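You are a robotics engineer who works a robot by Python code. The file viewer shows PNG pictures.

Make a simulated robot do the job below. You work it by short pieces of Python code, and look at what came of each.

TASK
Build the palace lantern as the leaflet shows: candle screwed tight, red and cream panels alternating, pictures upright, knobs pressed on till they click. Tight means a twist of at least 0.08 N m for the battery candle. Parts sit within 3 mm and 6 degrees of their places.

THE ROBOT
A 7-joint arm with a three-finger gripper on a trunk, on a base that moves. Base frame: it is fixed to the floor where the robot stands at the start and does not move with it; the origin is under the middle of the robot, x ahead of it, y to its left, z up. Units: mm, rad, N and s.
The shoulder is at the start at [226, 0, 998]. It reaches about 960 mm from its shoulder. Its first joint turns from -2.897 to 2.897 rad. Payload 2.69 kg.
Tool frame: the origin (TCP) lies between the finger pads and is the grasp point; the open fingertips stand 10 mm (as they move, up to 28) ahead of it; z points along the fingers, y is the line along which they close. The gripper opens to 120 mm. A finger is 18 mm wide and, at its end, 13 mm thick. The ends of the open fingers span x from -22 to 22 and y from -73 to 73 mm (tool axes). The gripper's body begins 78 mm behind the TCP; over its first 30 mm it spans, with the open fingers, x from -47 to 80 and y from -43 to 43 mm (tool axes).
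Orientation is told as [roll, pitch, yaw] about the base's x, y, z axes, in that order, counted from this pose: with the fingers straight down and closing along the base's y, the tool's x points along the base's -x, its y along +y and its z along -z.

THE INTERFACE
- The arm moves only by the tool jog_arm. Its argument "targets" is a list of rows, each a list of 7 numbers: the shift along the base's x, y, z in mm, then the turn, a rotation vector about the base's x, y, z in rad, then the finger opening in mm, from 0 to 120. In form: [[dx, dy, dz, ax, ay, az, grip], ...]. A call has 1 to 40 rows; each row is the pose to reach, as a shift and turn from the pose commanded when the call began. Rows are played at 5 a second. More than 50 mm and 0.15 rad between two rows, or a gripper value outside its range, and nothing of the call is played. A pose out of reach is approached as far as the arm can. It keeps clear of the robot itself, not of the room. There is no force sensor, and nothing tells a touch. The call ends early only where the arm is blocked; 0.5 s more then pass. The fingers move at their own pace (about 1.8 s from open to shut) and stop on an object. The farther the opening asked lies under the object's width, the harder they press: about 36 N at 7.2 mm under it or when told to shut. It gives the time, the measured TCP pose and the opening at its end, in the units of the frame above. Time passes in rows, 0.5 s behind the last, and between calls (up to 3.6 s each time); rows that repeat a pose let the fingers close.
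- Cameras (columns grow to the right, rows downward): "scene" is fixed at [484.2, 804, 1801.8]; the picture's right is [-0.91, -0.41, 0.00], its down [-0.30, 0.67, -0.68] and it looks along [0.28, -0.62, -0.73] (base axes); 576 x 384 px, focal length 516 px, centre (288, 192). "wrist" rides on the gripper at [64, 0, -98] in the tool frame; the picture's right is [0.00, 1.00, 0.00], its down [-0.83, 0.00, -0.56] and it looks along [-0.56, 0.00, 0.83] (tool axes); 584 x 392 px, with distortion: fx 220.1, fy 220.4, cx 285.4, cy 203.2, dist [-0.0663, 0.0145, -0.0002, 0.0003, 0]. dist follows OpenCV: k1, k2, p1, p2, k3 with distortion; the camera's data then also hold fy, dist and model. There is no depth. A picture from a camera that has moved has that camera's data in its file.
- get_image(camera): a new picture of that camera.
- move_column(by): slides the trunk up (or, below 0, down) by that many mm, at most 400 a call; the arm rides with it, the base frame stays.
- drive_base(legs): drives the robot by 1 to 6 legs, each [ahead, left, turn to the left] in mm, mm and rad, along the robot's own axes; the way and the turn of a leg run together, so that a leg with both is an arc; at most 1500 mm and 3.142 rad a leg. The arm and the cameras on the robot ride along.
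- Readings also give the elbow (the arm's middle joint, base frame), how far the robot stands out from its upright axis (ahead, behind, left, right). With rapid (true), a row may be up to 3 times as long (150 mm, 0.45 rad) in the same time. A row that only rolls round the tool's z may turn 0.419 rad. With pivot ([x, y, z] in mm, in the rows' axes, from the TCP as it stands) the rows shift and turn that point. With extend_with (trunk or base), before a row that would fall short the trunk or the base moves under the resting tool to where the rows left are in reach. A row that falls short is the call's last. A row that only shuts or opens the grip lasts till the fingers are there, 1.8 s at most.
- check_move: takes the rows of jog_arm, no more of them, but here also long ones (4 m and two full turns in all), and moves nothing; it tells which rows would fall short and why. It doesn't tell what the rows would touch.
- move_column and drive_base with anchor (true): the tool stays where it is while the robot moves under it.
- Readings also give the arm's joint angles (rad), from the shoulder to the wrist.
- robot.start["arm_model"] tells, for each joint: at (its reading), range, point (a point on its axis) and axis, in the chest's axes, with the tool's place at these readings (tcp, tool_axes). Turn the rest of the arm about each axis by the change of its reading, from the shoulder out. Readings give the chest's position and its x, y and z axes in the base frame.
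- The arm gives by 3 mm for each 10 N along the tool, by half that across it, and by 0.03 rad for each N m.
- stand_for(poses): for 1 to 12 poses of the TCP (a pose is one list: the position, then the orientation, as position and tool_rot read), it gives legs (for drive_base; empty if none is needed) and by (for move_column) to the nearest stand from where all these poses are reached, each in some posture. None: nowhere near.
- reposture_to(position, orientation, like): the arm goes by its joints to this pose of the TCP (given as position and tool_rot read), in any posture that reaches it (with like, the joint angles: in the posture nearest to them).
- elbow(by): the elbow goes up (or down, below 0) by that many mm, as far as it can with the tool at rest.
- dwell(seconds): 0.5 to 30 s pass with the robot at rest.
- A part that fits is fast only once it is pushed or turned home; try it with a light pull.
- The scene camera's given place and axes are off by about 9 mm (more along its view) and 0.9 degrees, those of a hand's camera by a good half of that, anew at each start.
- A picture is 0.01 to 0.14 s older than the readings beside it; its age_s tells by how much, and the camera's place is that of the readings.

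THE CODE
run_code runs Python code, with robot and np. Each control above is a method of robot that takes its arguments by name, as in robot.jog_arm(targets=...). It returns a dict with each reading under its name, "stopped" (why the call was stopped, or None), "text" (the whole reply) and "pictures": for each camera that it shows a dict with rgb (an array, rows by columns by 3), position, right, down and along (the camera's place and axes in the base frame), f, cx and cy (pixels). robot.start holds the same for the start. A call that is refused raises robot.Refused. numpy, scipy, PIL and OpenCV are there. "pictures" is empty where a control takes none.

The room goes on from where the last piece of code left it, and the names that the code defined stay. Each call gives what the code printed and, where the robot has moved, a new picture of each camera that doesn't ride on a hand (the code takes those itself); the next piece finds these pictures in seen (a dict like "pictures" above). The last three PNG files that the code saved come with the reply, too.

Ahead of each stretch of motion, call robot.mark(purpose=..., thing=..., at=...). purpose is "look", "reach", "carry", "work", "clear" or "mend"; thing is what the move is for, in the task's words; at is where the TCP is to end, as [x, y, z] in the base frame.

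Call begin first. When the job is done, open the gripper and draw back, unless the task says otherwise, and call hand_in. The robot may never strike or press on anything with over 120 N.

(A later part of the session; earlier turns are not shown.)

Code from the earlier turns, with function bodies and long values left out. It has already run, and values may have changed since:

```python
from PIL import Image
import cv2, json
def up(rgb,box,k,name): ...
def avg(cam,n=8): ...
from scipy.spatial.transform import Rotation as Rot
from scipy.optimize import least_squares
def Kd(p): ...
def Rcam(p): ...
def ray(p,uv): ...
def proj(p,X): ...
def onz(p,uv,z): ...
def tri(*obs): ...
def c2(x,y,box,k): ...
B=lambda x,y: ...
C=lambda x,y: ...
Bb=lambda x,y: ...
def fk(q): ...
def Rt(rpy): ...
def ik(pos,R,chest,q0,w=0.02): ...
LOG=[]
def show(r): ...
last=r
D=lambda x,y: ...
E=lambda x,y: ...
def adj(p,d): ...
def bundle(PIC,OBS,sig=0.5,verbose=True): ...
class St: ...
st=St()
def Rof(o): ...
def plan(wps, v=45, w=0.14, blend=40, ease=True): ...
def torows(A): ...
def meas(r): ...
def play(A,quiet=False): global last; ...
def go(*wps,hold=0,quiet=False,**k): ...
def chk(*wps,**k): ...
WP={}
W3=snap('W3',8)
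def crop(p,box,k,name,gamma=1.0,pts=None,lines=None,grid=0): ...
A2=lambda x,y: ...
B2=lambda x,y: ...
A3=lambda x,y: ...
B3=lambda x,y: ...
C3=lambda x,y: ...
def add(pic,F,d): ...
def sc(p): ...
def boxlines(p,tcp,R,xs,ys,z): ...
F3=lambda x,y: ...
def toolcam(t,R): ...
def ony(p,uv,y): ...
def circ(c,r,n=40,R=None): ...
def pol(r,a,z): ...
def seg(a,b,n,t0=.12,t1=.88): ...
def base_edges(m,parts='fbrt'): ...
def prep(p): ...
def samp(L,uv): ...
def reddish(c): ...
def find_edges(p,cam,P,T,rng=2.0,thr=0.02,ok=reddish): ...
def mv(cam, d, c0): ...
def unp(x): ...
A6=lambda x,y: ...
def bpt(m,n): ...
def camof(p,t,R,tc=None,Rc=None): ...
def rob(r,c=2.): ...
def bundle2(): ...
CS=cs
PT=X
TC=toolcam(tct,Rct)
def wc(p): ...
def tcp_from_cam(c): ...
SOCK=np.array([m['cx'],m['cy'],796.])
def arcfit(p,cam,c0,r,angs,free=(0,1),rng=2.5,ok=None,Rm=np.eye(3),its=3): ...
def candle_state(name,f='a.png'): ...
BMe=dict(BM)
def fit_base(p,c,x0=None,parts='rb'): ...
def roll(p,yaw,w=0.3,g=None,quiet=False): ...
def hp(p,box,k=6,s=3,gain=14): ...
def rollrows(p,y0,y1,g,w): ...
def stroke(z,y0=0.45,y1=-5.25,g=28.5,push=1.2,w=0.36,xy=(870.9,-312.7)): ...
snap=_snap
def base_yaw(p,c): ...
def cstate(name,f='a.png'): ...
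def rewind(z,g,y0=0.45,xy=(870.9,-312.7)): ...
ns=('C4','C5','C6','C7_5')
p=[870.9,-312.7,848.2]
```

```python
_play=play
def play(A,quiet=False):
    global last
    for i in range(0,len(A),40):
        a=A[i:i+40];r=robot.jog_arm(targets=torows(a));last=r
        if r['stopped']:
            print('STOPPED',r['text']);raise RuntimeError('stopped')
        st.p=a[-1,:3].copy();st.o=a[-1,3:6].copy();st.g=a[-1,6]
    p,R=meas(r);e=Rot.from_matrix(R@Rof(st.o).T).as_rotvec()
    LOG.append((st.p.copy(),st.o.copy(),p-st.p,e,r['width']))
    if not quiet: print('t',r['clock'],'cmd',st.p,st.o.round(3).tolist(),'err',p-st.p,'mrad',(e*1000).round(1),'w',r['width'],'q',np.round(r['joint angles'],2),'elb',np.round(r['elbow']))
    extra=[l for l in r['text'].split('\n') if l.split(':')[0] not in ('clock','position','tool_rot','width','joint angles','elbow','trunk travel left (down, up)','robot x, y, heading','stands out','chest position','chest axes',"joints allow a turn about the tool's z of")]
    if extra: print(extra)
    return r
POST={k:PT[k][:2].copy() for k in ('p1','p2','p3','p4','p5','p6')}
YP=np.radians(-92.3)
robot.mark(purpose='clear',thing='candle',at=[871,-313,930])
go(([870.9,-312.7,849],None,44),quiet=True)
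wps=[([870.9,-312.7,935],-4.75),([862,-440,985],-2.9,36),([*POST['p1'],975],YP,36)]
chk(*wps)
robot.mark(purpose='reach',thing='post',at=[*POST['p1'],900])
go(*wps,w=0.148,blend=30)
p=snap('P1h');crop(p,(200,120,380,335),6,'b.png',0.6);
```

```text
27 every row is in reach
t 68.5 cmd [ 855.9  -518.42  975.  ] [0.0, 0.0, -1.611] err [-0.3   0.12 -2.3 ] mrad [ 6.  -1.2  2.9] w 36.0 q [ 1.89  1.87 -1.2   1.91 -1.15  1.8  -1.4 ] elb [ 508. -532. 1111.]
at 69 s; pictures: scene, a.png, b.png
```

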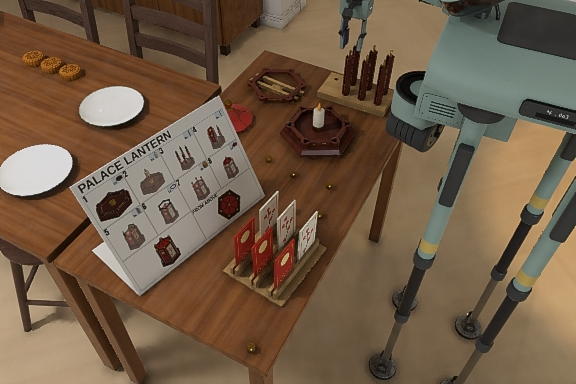

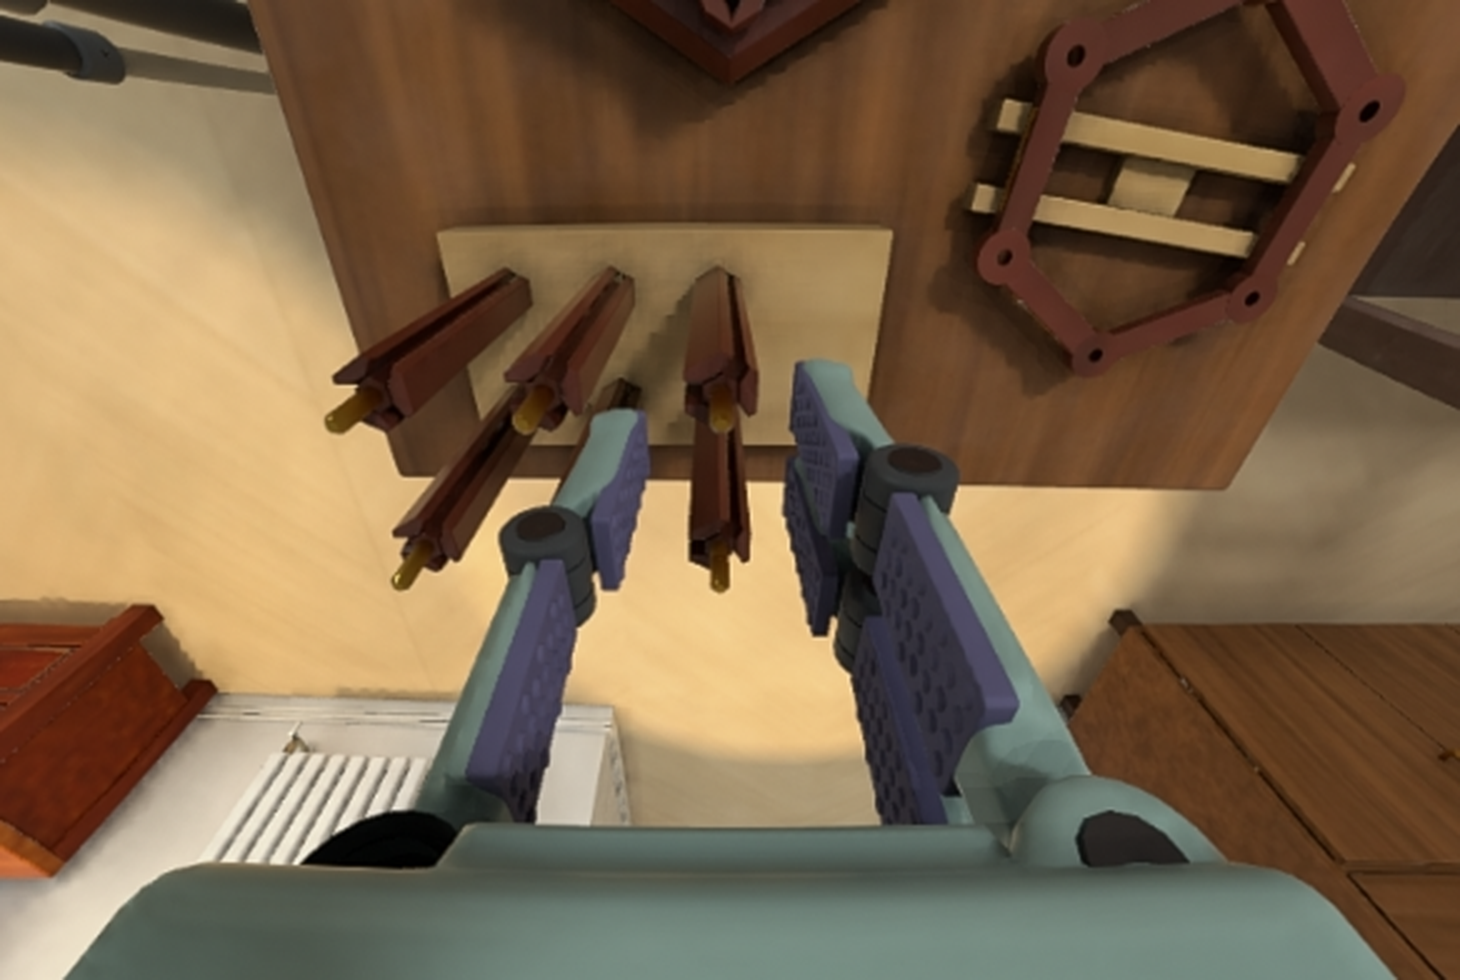

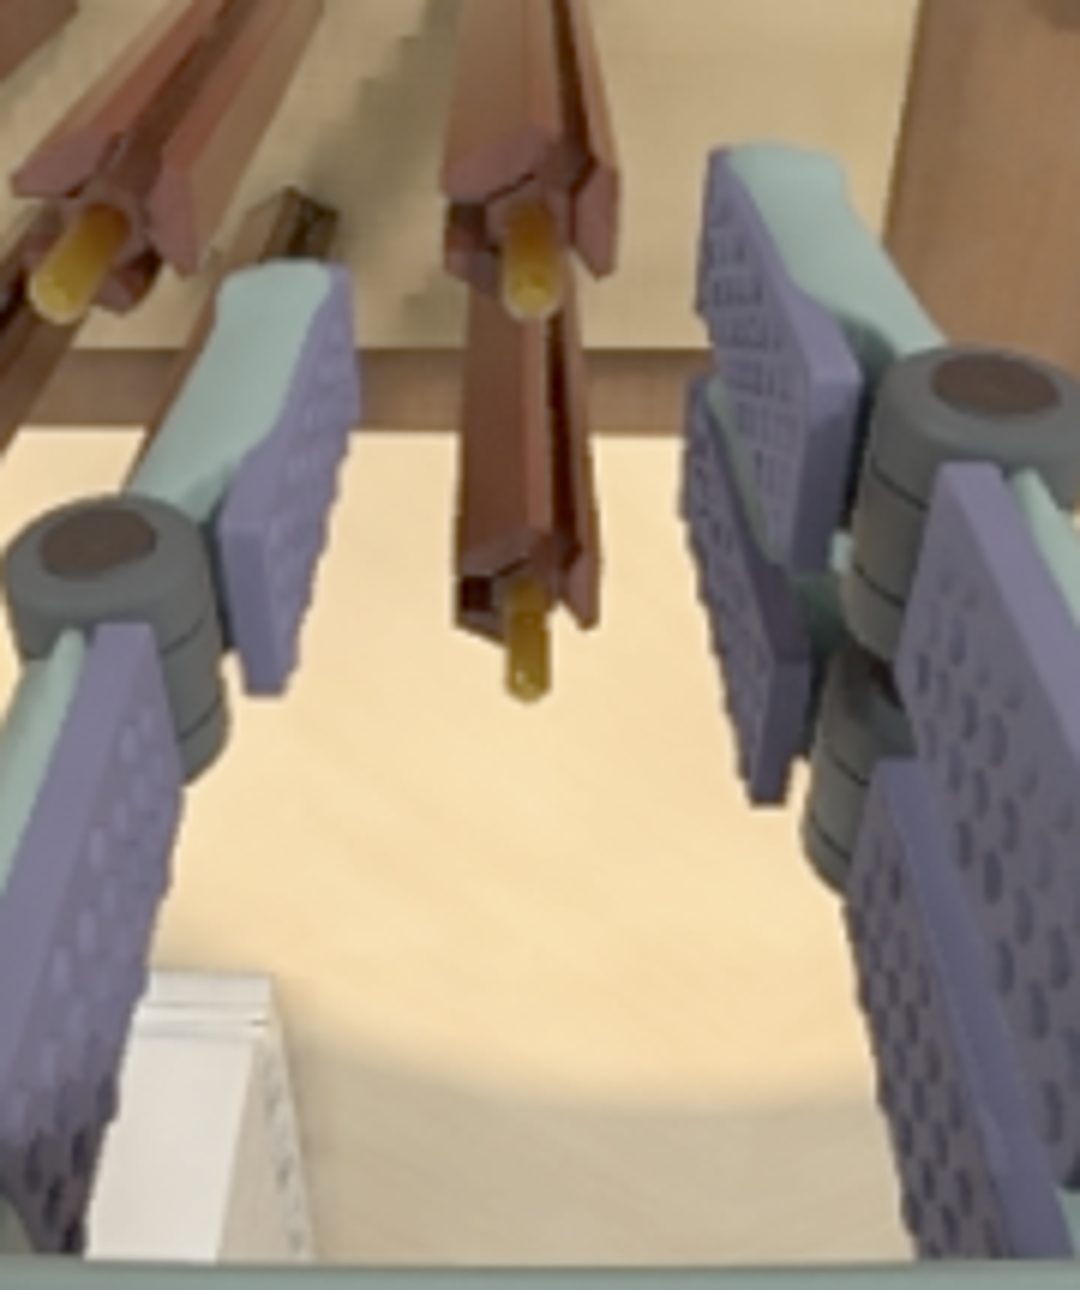

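```python
def post_lines(c,th,z0,z1,a=11.,h=6.3,top=None):
    L=[];top=c if top is None else top
    for j in range(3):
        n=pol(1,th+j*2*np.pi/3,0);t=np.array([-n[1],n[0],0])
        b=np.r_[c,z0]+a*n;u=np.r_[top,z1]+a*n
        L.append(np.array([b-h*t,b+h*t,u+h*t,u-h*t,b-h*t]))
    return L
p=WP['P1h'];c=wc(p);print(c['T'])
th=np.radians(-2.3)
L=[l for k in POST for l in post_lines(POST[k],th,772.3,912)]
pins=[np.r_[POST[k],934] for k in POST]
crop(p,(120,95,320,245),7,'a.png',0.6,lines=[proj(c,l) for l in L],pts=proj(c,pins))
crop(W3,(190,140,310,325),7,'b.png',0.6,lines=[proj(CS['W3'],l) for l in L],pts=proj(CS['W3'],pins));
```

```text
[ 855.15 -518.46  973.37]
at 69 s; pictures: a.png, b.png
```

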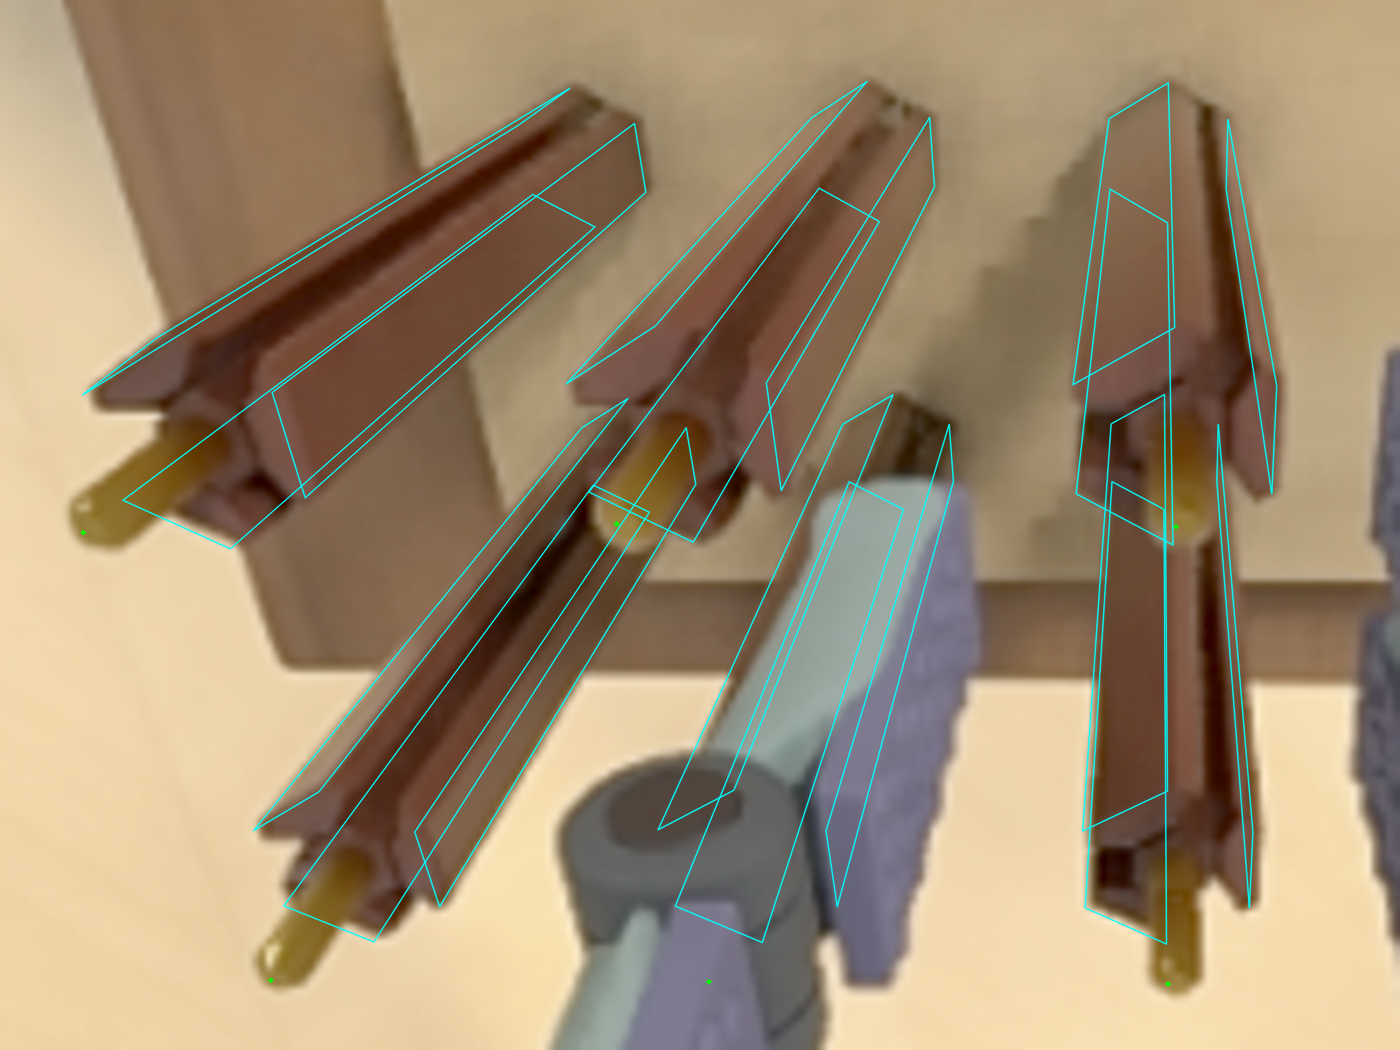

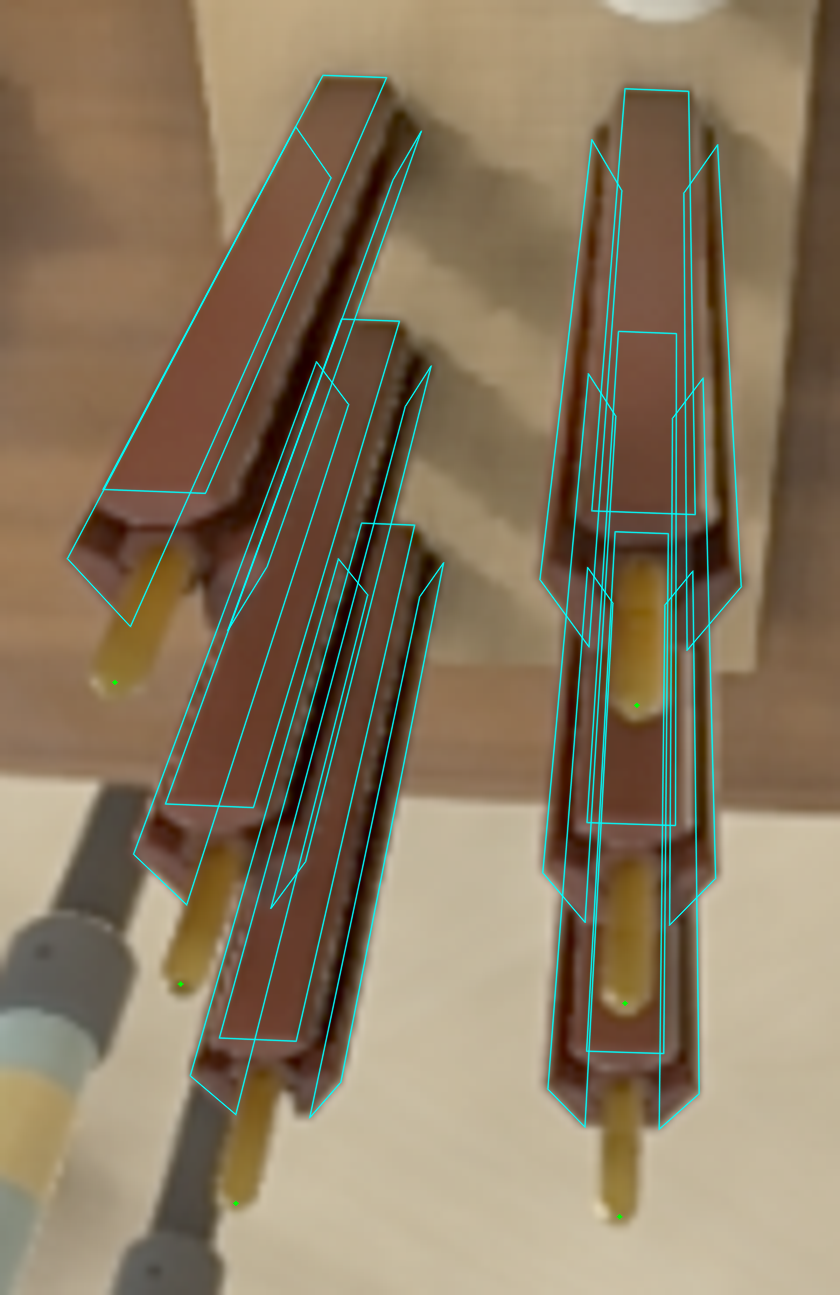

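```python
TX=-0.004
go(([856.2,-518.4,901],[TX,0,YP],34),v=25)
go((None,None,15))
p=snap('P1g');crop(p,(230,80,350,300),6,'b.png',0.6);
```

```text
t 69.7 cmd [ 856.2 -518.4  901. ] [-0.004, 0.0, -1.611] err [ 0.6 -0.2 -0.4] mrad [-2.1 -2.8  2. ] w 33.9 q [ 1.91  1.8  -1.33  2.01 -1.26  1.68 -1.38] elb [ 499. -538. 1084.]
t 70.8 cmd [ 856.2 -518.4  901. ] [-0.004, 0.0, -1.611] err [ 0.5  0.6 -0.4] mrad [-2.1 -2.8  2. ] w 22.8 q [ 1.91  1.8  -1.32  2.01 -1.26  1.68 -1.38] elb [ 499. -538. 1084.]
at 71 s; pictures: scene, a.png, b.png
```

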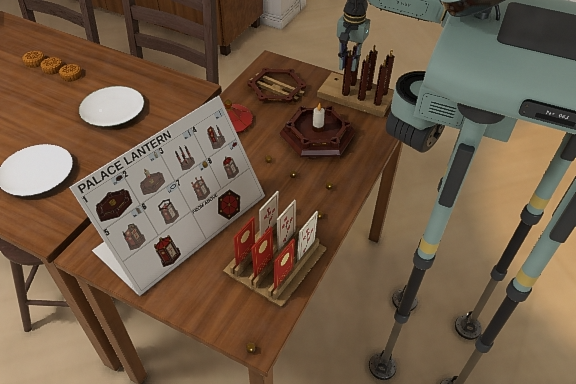

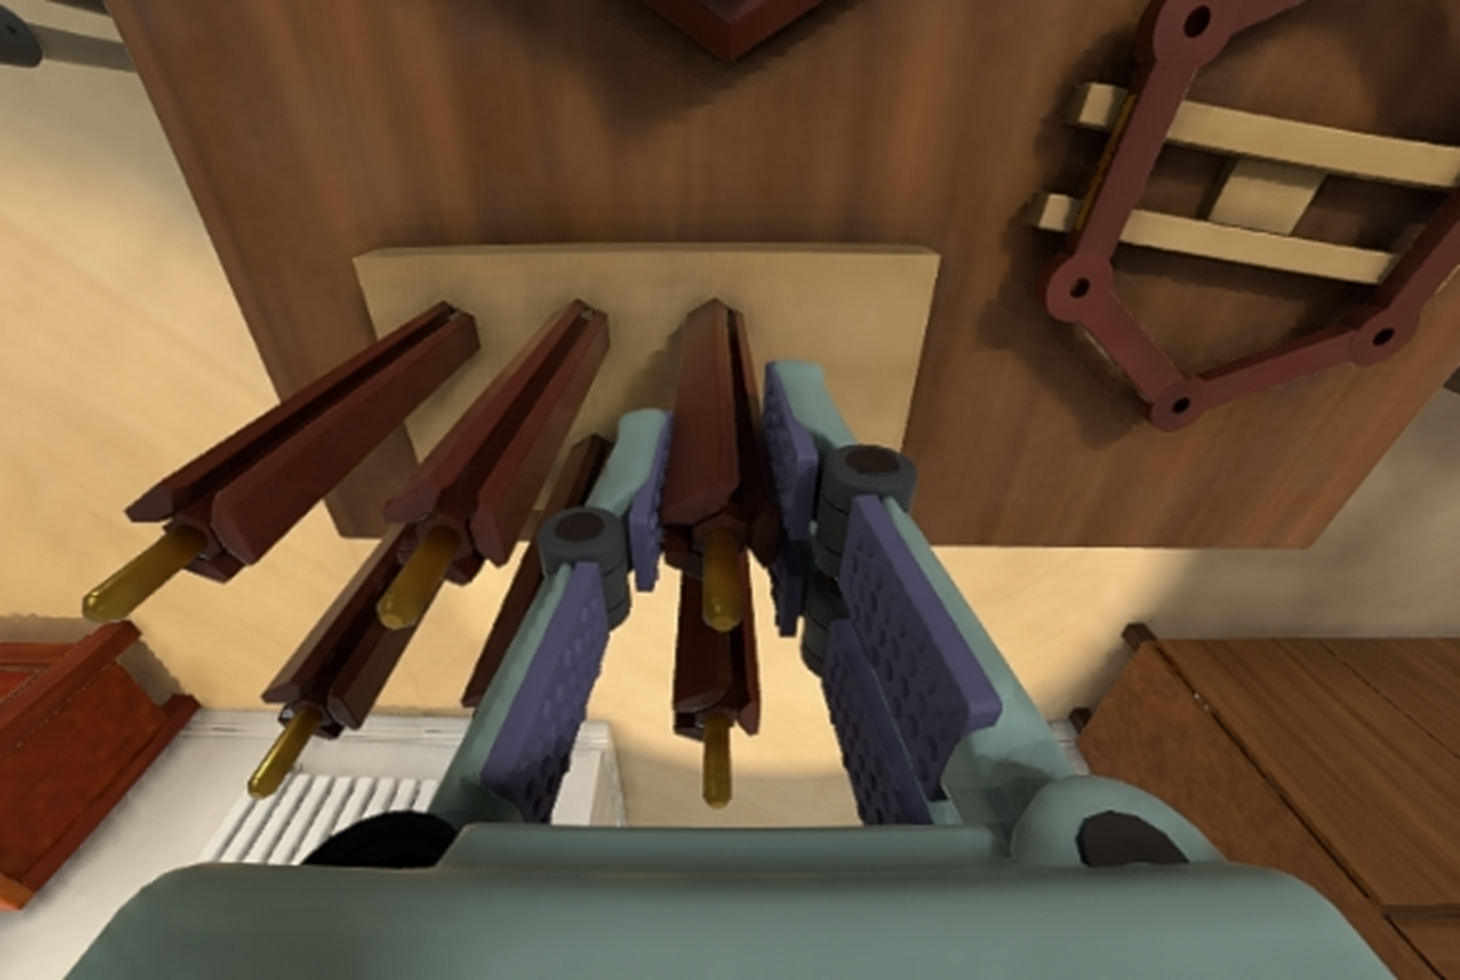

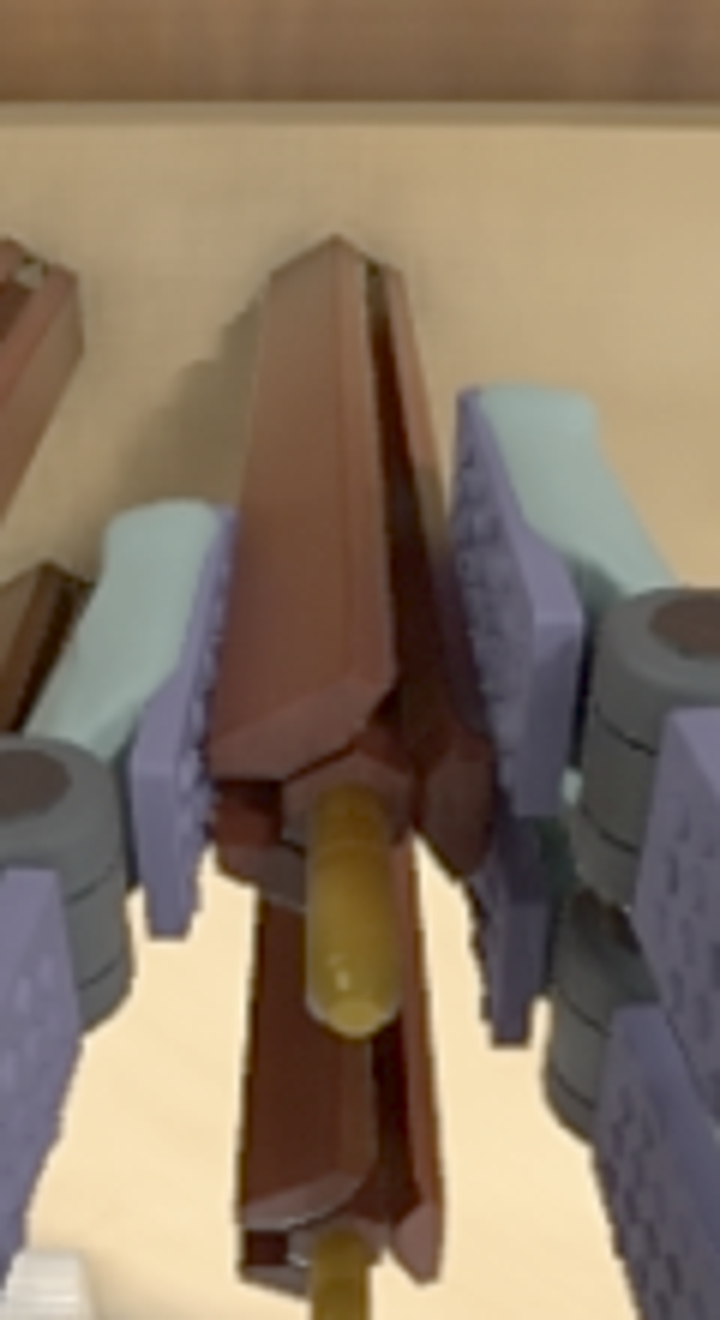

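```python
TH=np.radians(86.8);BC=np.array([870.6,-312.7])
def sock(n): return BC+pol(85,TH+np.radians(n-90),0)[:2]
def syaw(n): return np.radians(-63.2 if n in (90,210,330) else -123.2)
s=sock(30)
robot.mark(purpose='carry',thing='post',at=[*s,925])
go(([856.2,-518.4,935],None),v=15,ease=False,quiet=True) if False else None
go(([856.2,-518.4,972],None),([*s,972],[TX,0,syaw(30)]),([*s,955],None),v=32,blend=14)
p=snap('P1s');crop(p,(200,60,380,240),7,'b.png',0.6)
S=avg('scene',8);crop(S,(260,40,370,150),9,'c.png',0.6);
```

```text
t 73.6 cmd [ 946.47 -274.38  955.  ] [-0.004, 0.0, -2.15] err [-0.47  0.08 -0.5 ] mrad [-6.6  2.1  3.3] w 22.8 q [ 1.36  1.95 -1.22  2.09 -1.07  1.68 -0.17] elb [ 685. -513. 1138.]
at 74 s; pictures: scene, a.png, b.png, c.png
```

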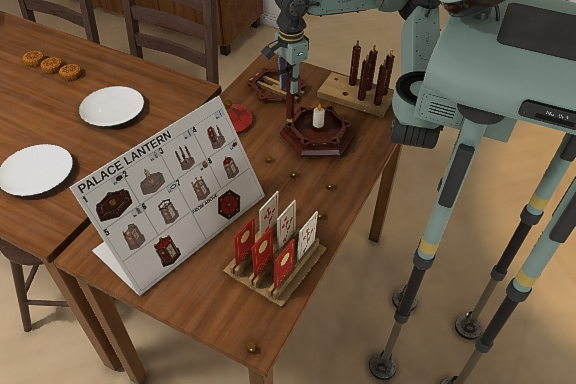

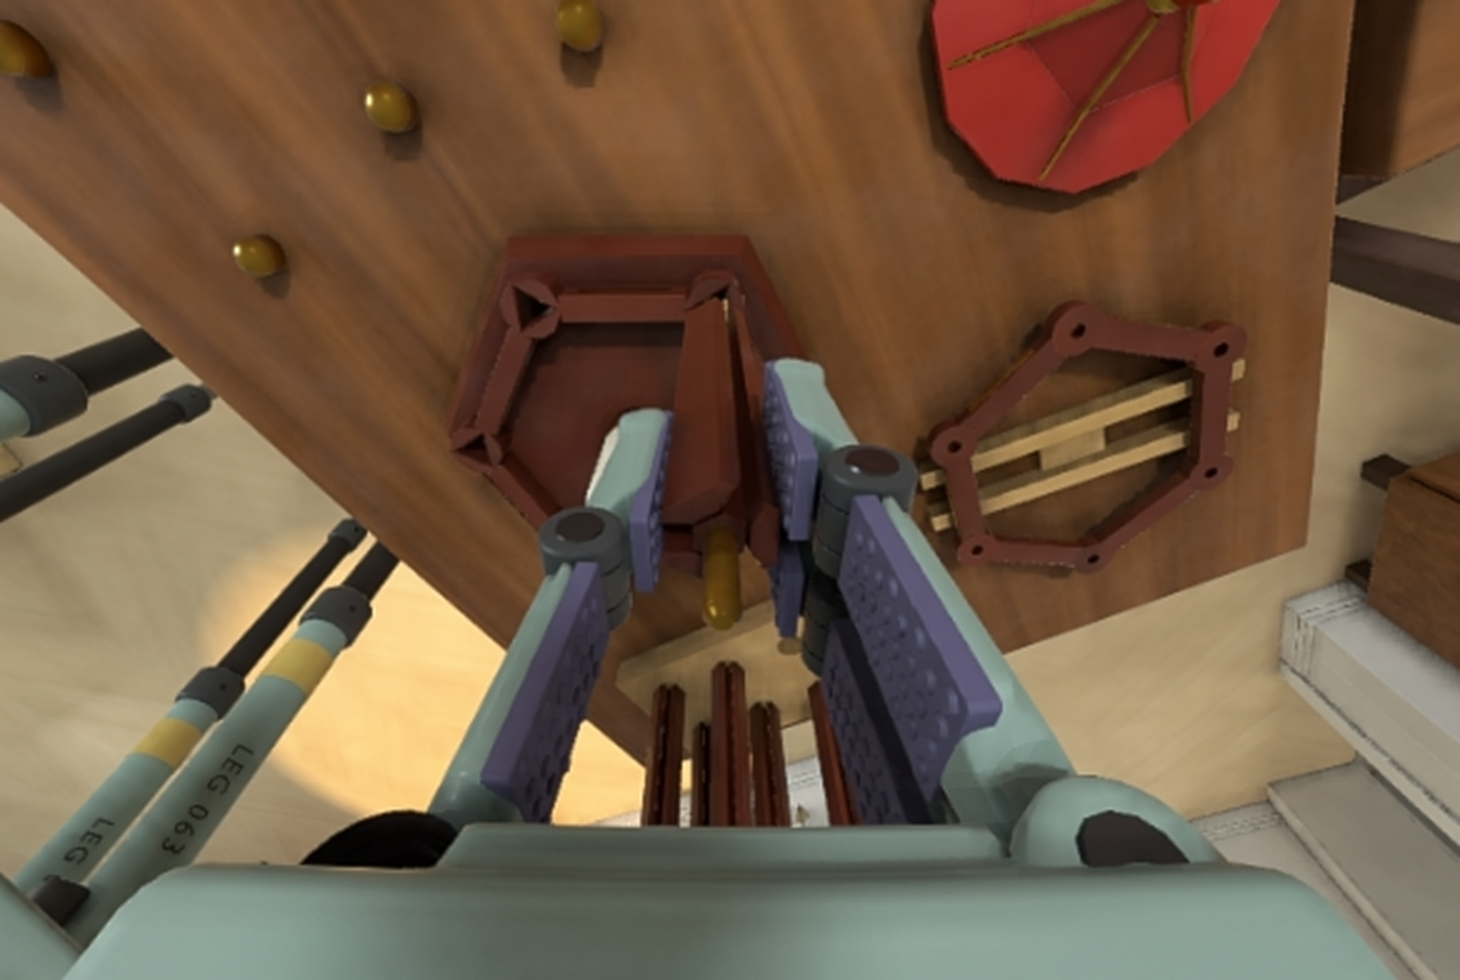

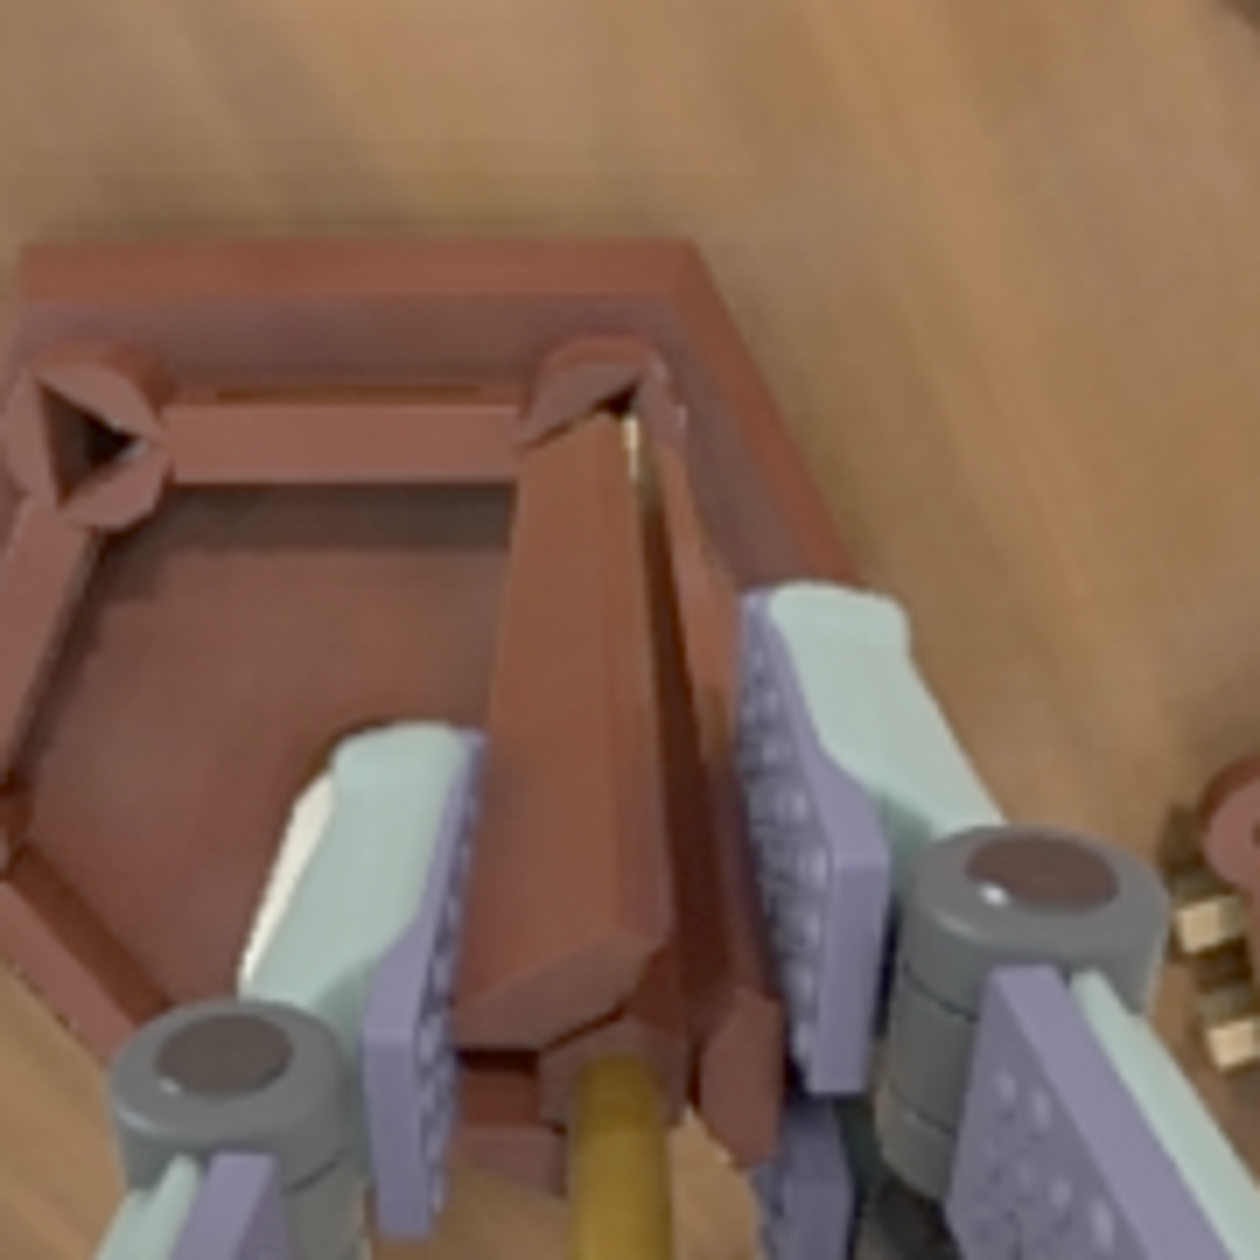

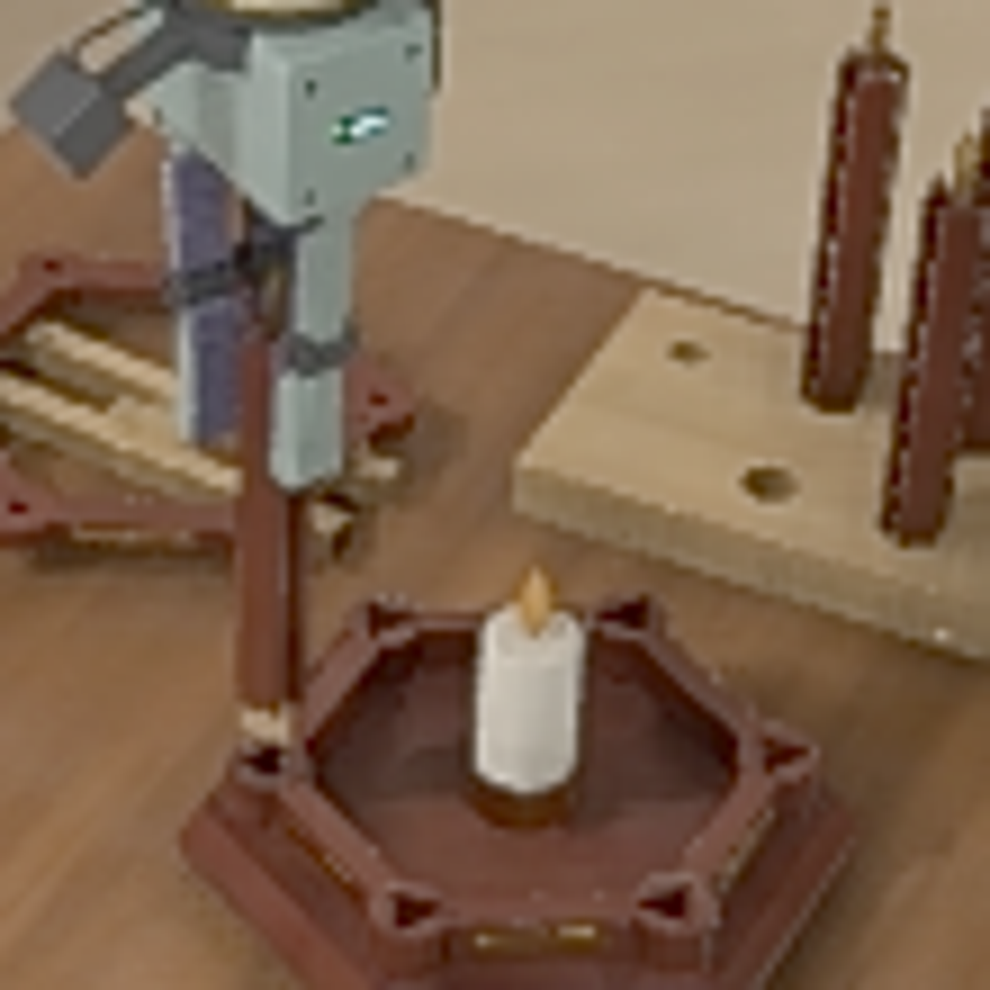

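```python
BMe.update(cx=BC[0],cy=BC[1],th=TH);SOCK[:2]=BC
ZB=128.5
def post_model(x,zb=None):
    # x: bottom x,y, top x,y (tool frame), turn ; flats at tool +y and +-120 deg
    zb=ZB if zb is None else zb
    cb=np.array([x[0],x[1],zb]);ct=np.array([x[2],x[3],zb-140])
    cor=[pol(12.7,x[4]+k*np.pi/3,0) for k in range(6)]   # corners: k=0 toward the camera
    return cb,ct,cor
def post_edges(x,zb=None):
    cb,ct,cor=post_model(x,zb);E=[]
    E.append(seg(cb+cor[5],ct+cor[5],40,.04,.55))     # left silhouette
    E.append(seg(cb+cor[1],ct+cor[1],30,.04,.4))     # right silhouette
    E.append(seg(cb+cor[5],cb+cor[0],12,.15,.85))    # foot of the lit face
    E.append(seg(ct+cor[5],ct+cor[0],12,.15,.85))    # head of the lit face
    E.append(seg(cb+cor[0],ct+cor[0],20,.5,.95))
    return np.concatenate([e[0] for e in E]),np.concatenate([e[1] for e in E])
def fit_post(p,x0=np.zeros(5),zb=None,rngs=(2.5,1.5,1.0)):
    x=np.array(x0,float)
    for rng in rngs:
        P,T=post_edges(x,zb);e,n,g=find_edges(p,TC,P,T,rng,thr=.012,ok=None)
        x=least_squares(lambda x:np.r_[rob(((proj(TC,post_edges(x,zb)[0])-e)*n).sum(1)[g]/.3,1),x[4]/.01,x[3]/1],x).x
    return x
def post_draw(x,zb=None):
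    cb,ct,cor=post_model(x,zb)
    return [proj(TC,[cb+c for c in cor+cor[:1]]),proj(TC,[ct+c for c in cor+cor[:1]])]+[proj(TC,[cb+cor[k],ct+cor[k]]) for k in (5,0,1)]
def tri_lines(c,n,b,rf=13.):
    a=TH+b[3]+np.radians(n-90);s=np.r_[BC+b[:2],796+b[2]]+pol(85,a,0)
    return proj(c,[s+pol(rf,a+j*2*np.pi/3,0) for j in range(4)]),s
xg=fit_post(WP['P1g']);xs=fit_post(WP['P1s'],xg);print(xg,xs)
p=WP['P1s'];c=wc(p);b=fit_base(p,c);print(b[:3],np.degrees(b[3]))
l,s3=tri_lines(c,30,b)
def tenon_w(c,x,ln=18):
    cb,ct,_=post_model(x);return c['T']+c['RT']@(cb+(cb-ct)/140*ln)
print(tenon_w(c,xs)-s3)
a=crop(WP['P1g'],(250,100,330,230),9,None,0.6,lines=post_draw(xg));bb=crop(p,(250,100,330,230),9,None,0.6,lines=post_draw(xs)+[l])
Image.fromarray(np.hstack([a,bb])).save('a.png')
```

```text
[ 0.7  -0.7   0.71  1.04 -0.  ] [-0.06 -1.62 -0.32  0.14  0.  ]
[0.65 0.34 0.61] 0.02557166897309129
[-1.99 -0.19 11.42]
at 74 s; pictures: a.png
```

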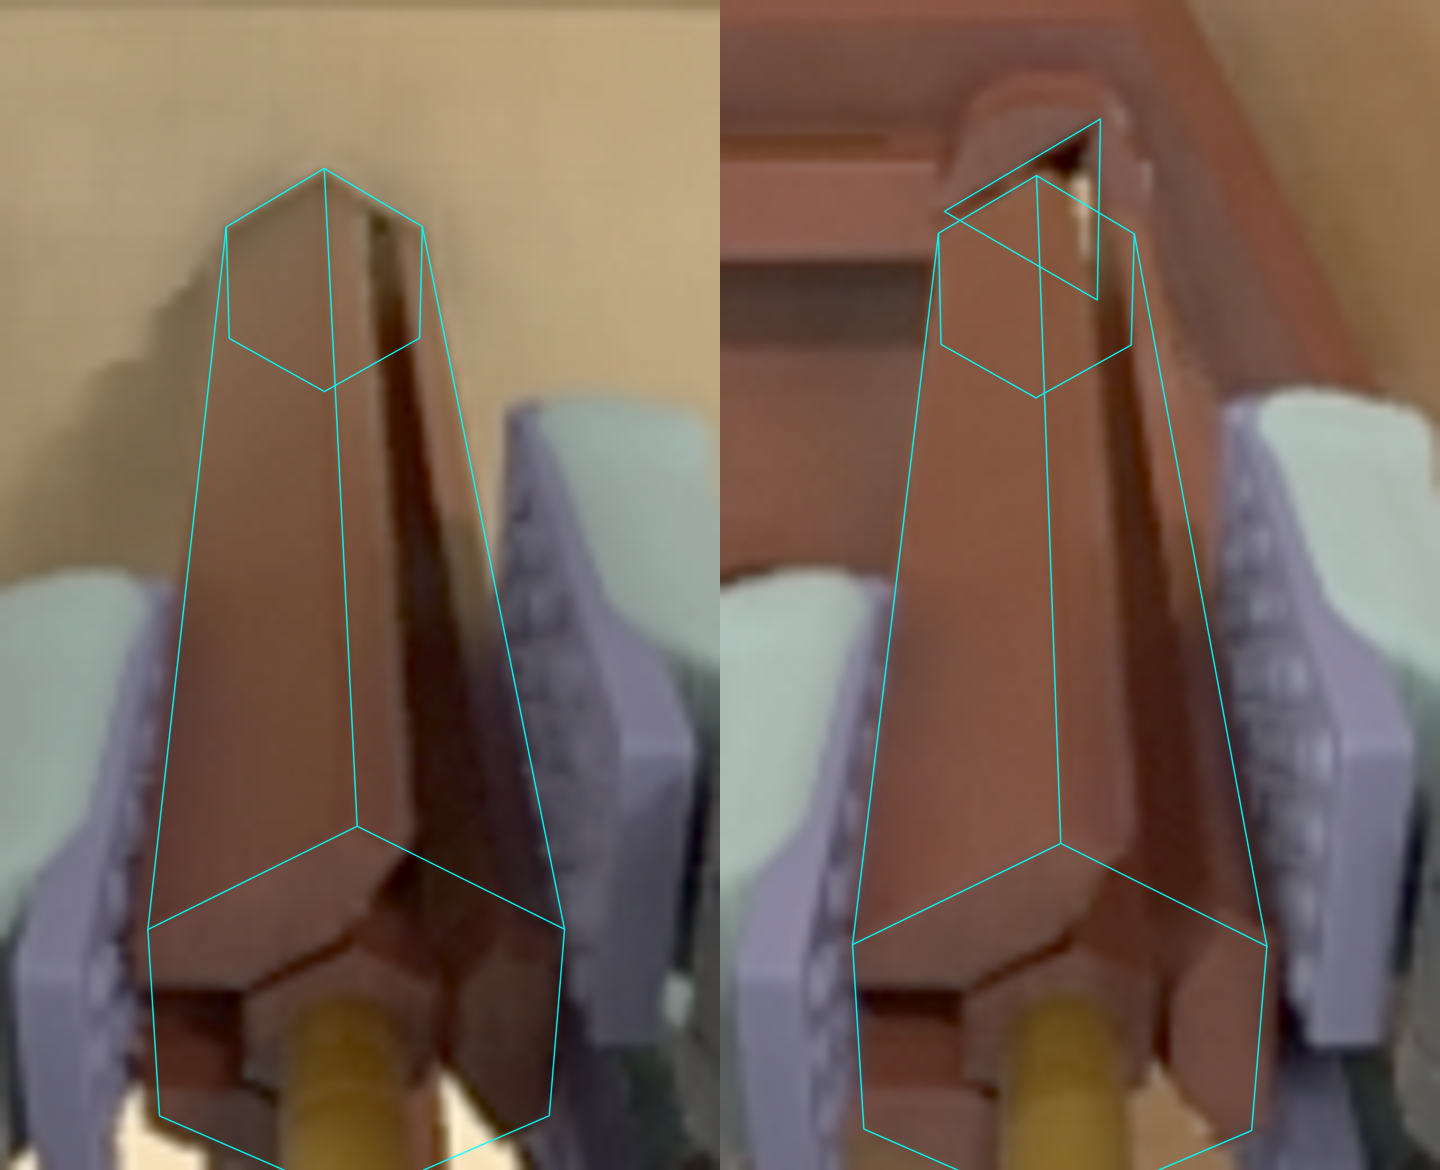

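```python
print(tenon_w(c,xg)-s3)
def pstate(name,n,x,f='a.png'):
    p=snap(name,6,f=None);c=wc(p);b=fit_base(p,c);l,s3=tri_lines(c,n,b)
    w=tenon_w(c,x,0)-s3
    print(name,'foot rel. socket',w,'TCP z rel',(c['T'][2]-b[2]).round(2),'base',b[:3],np.degrees(b[3]).round(2))
    if f:crop(p,(230,85,350,260),7,f,0.6,lines=post_draw(x)[:2]+[l])
    return w
xy=st.p[:2]+[0.8,0.0]
go(([*xy,946],None),([*xy,922],None),v=7,blend=2)
pstate('P1i',30,xg);
```

```text
[-0.81 -0.08 11.41]
t 75.1 cmd [ 947.27 -274.38  922.  ] [-0.004, 0.0, -2.15] err [-0.57  0.98  2.7 ] mrad [-6.  -0.6  3.3] w 22.8 q [ 1.36  1.92 -1.27  2.13 -1.12  1.63 -0.15] elb [ 685. -517. 1126.]
P1i foot rel. socket [0.84 0.57 1.63] TCP z rel 926.13 base [-0.11 -0.05 -1.75] 0.01
at 75 s; pictures: scene, a.png
```

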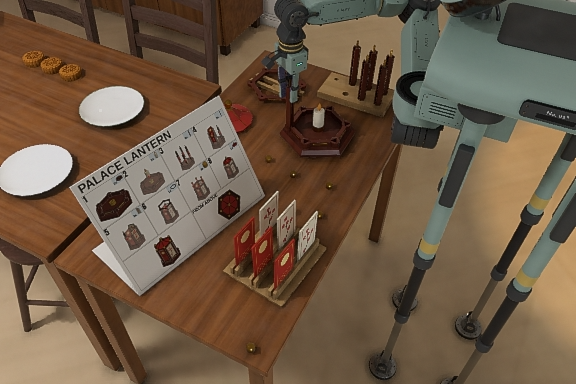

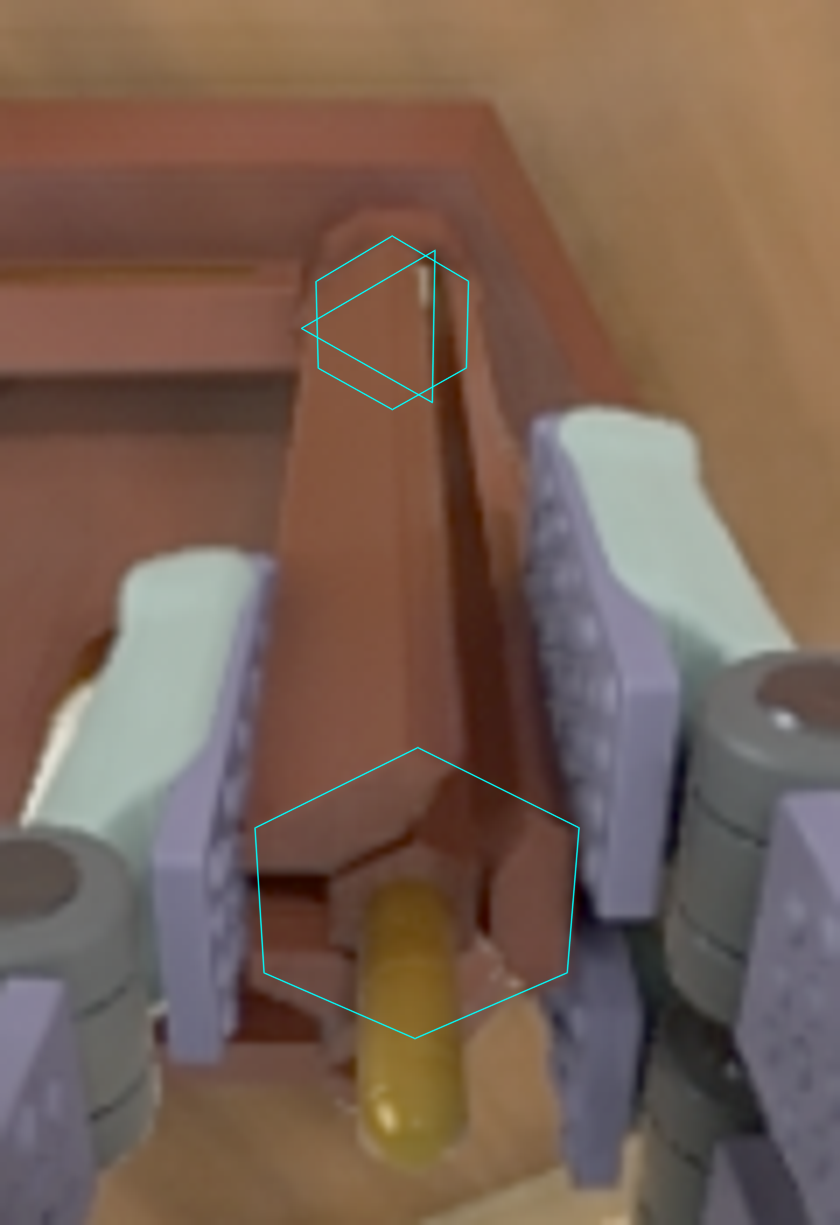

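```python
robot.mark(purpose='work',thing='post',at=[*xy,924])
go(([*xy,917.5],None),v=3)
pstate('P1p',30,xg,None)
go(([*xy,926.5],None),v=5)
pstate('P1l',30,xg);
```

```text
t 75.9 cmd [ 947.27 -274.38  917.5 ] [-0.004, 0.0, -2.15] err [-0.67  0.98  7.1 ] mrad [-2.1 -2.   1.3] w 22.8 q [ 1.36  1.92 -1.27  2.13 -1.12  1.63 -0.15] elb [ 686. -518. 1125.]
P1p foot rel. socket [1.09 0.74 1.32] TCP z rel 925.82 base [-0.82  0.58 -0.92] 0.02
t 76.7 cmd [ 947.27 -274.38  926.5 ] [-0.004, 0.0, -2.15] err [-0.67  1.88  0.7 ] mrad [0.4 3.6 0.2] w 22.8 q [ 1.36  1.92 -1.26  2.13 -1.12  1.64 -0.15] elb [ 685. -520. 1124.]
P1l foot rel. socket [0.38 1.12 2.99] TCP z rel 927.49 base [-0.35  0.81 -0.31] -0.12
at 77 s; pictures: scene, a.png
```

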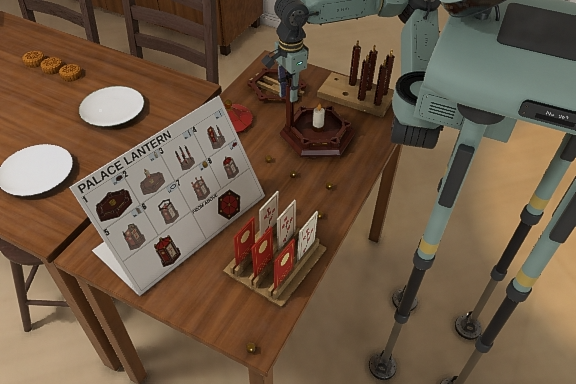

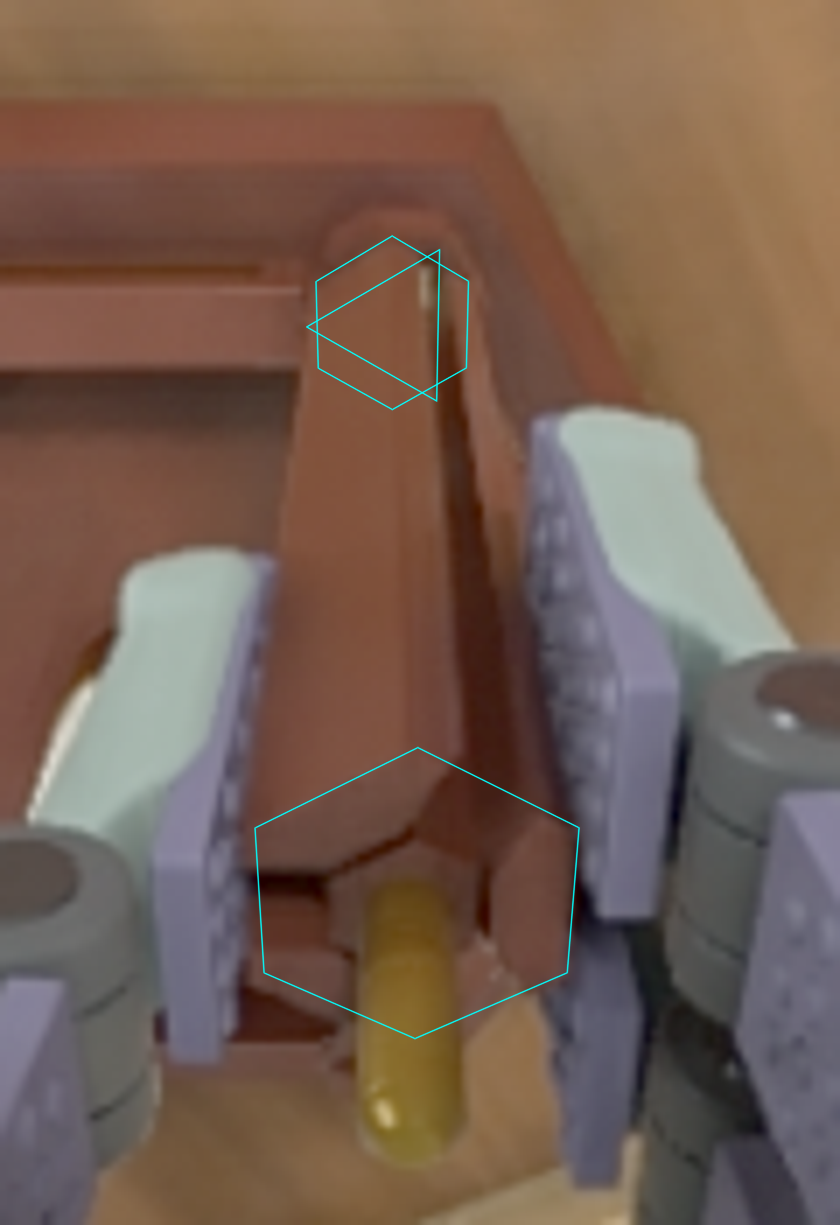

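```python
go(([*xy,912.5],None),v=4)
pstate('P1q',30,xg)
def shift(p,q,box):
    a=cv2.cvtColor(p['rgb'],cv2.COLOR_RGB2GRAY).astype(np.float32);b=cv2.cvtColor(q['rgb'],cv2.COLOR_RGB2GRAY).astype(np.float32)
    M=np.float32([[1,0,box[0]],[0,1,box[1]]]);t=a[box[1]:box[3],box[0]:box[2]].copy()
    try: cc,M=cv2.findTransformECC(t,b,M,cv2.MOTION_TRANSLATION,(3,100,1e-5),None,1)
    except cv2.error: return np.array([np.nan]*3)
    return np.array([M[0,2]-box[0],M[1,2]-box[1],cc])
for n in ('P1p','P1l','P1q'):
    print(n,'pin',shift(WP['P1i'],WP[n],(279,232,297,256)),'ring near',shift(WP['P1i'],WP[n],(430,105,500,150)),'block',shift(WP['P1i'],WP[n],(255,270,320,325)),'s90',shift(WP['P1i'],WP[n],(185,105,225,145)),'s150',shift(WP['P1i'],WP[n],(165,170,205,210)))
```

```text
t 78.0 cmd [ 947.27 -274.38  912.5 ] [-0.004, 0.0, -2.15] err [-0.47  0.28  8.5 ] mrad [ 2.9 -1.7  1.2] w 22.8 q [ 1.36  1.91 -1.28  2.13 -1.13  1.62 -0.15] elb [ 683. -520. 1123.]
P1q foot rel. socket [ 1.07  1.15 -2.77] TCP z rel 921.73 base [-0.19 -0.01 -1.05] -0.01
P1p pin [-0.12 -0.07  0.98] ring near [-0.04  0.12  0.99] block [0.12 0.43 0.99] s90 [-0.06  0.2   0.98] s150 [-0.06  0.26  0.99]
P1l pin [-0.31 -0.37  0.97] ring near [0.05 0.   0.99] block [ 0.32 -0.05  0.98] s90 [ 1.18 -0.46  0.98] s150 [ 1.13 -0.7   0.99]
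P1q pin [0.2  5.73 0.83] ring near [2.07 1.77 0.99] block [0.13 3.   0.99] s90 [-0.79  1.66  0.98] s150 [-1.01  2.19  0.99]
at 78 s; pictures: scene, a.png
```

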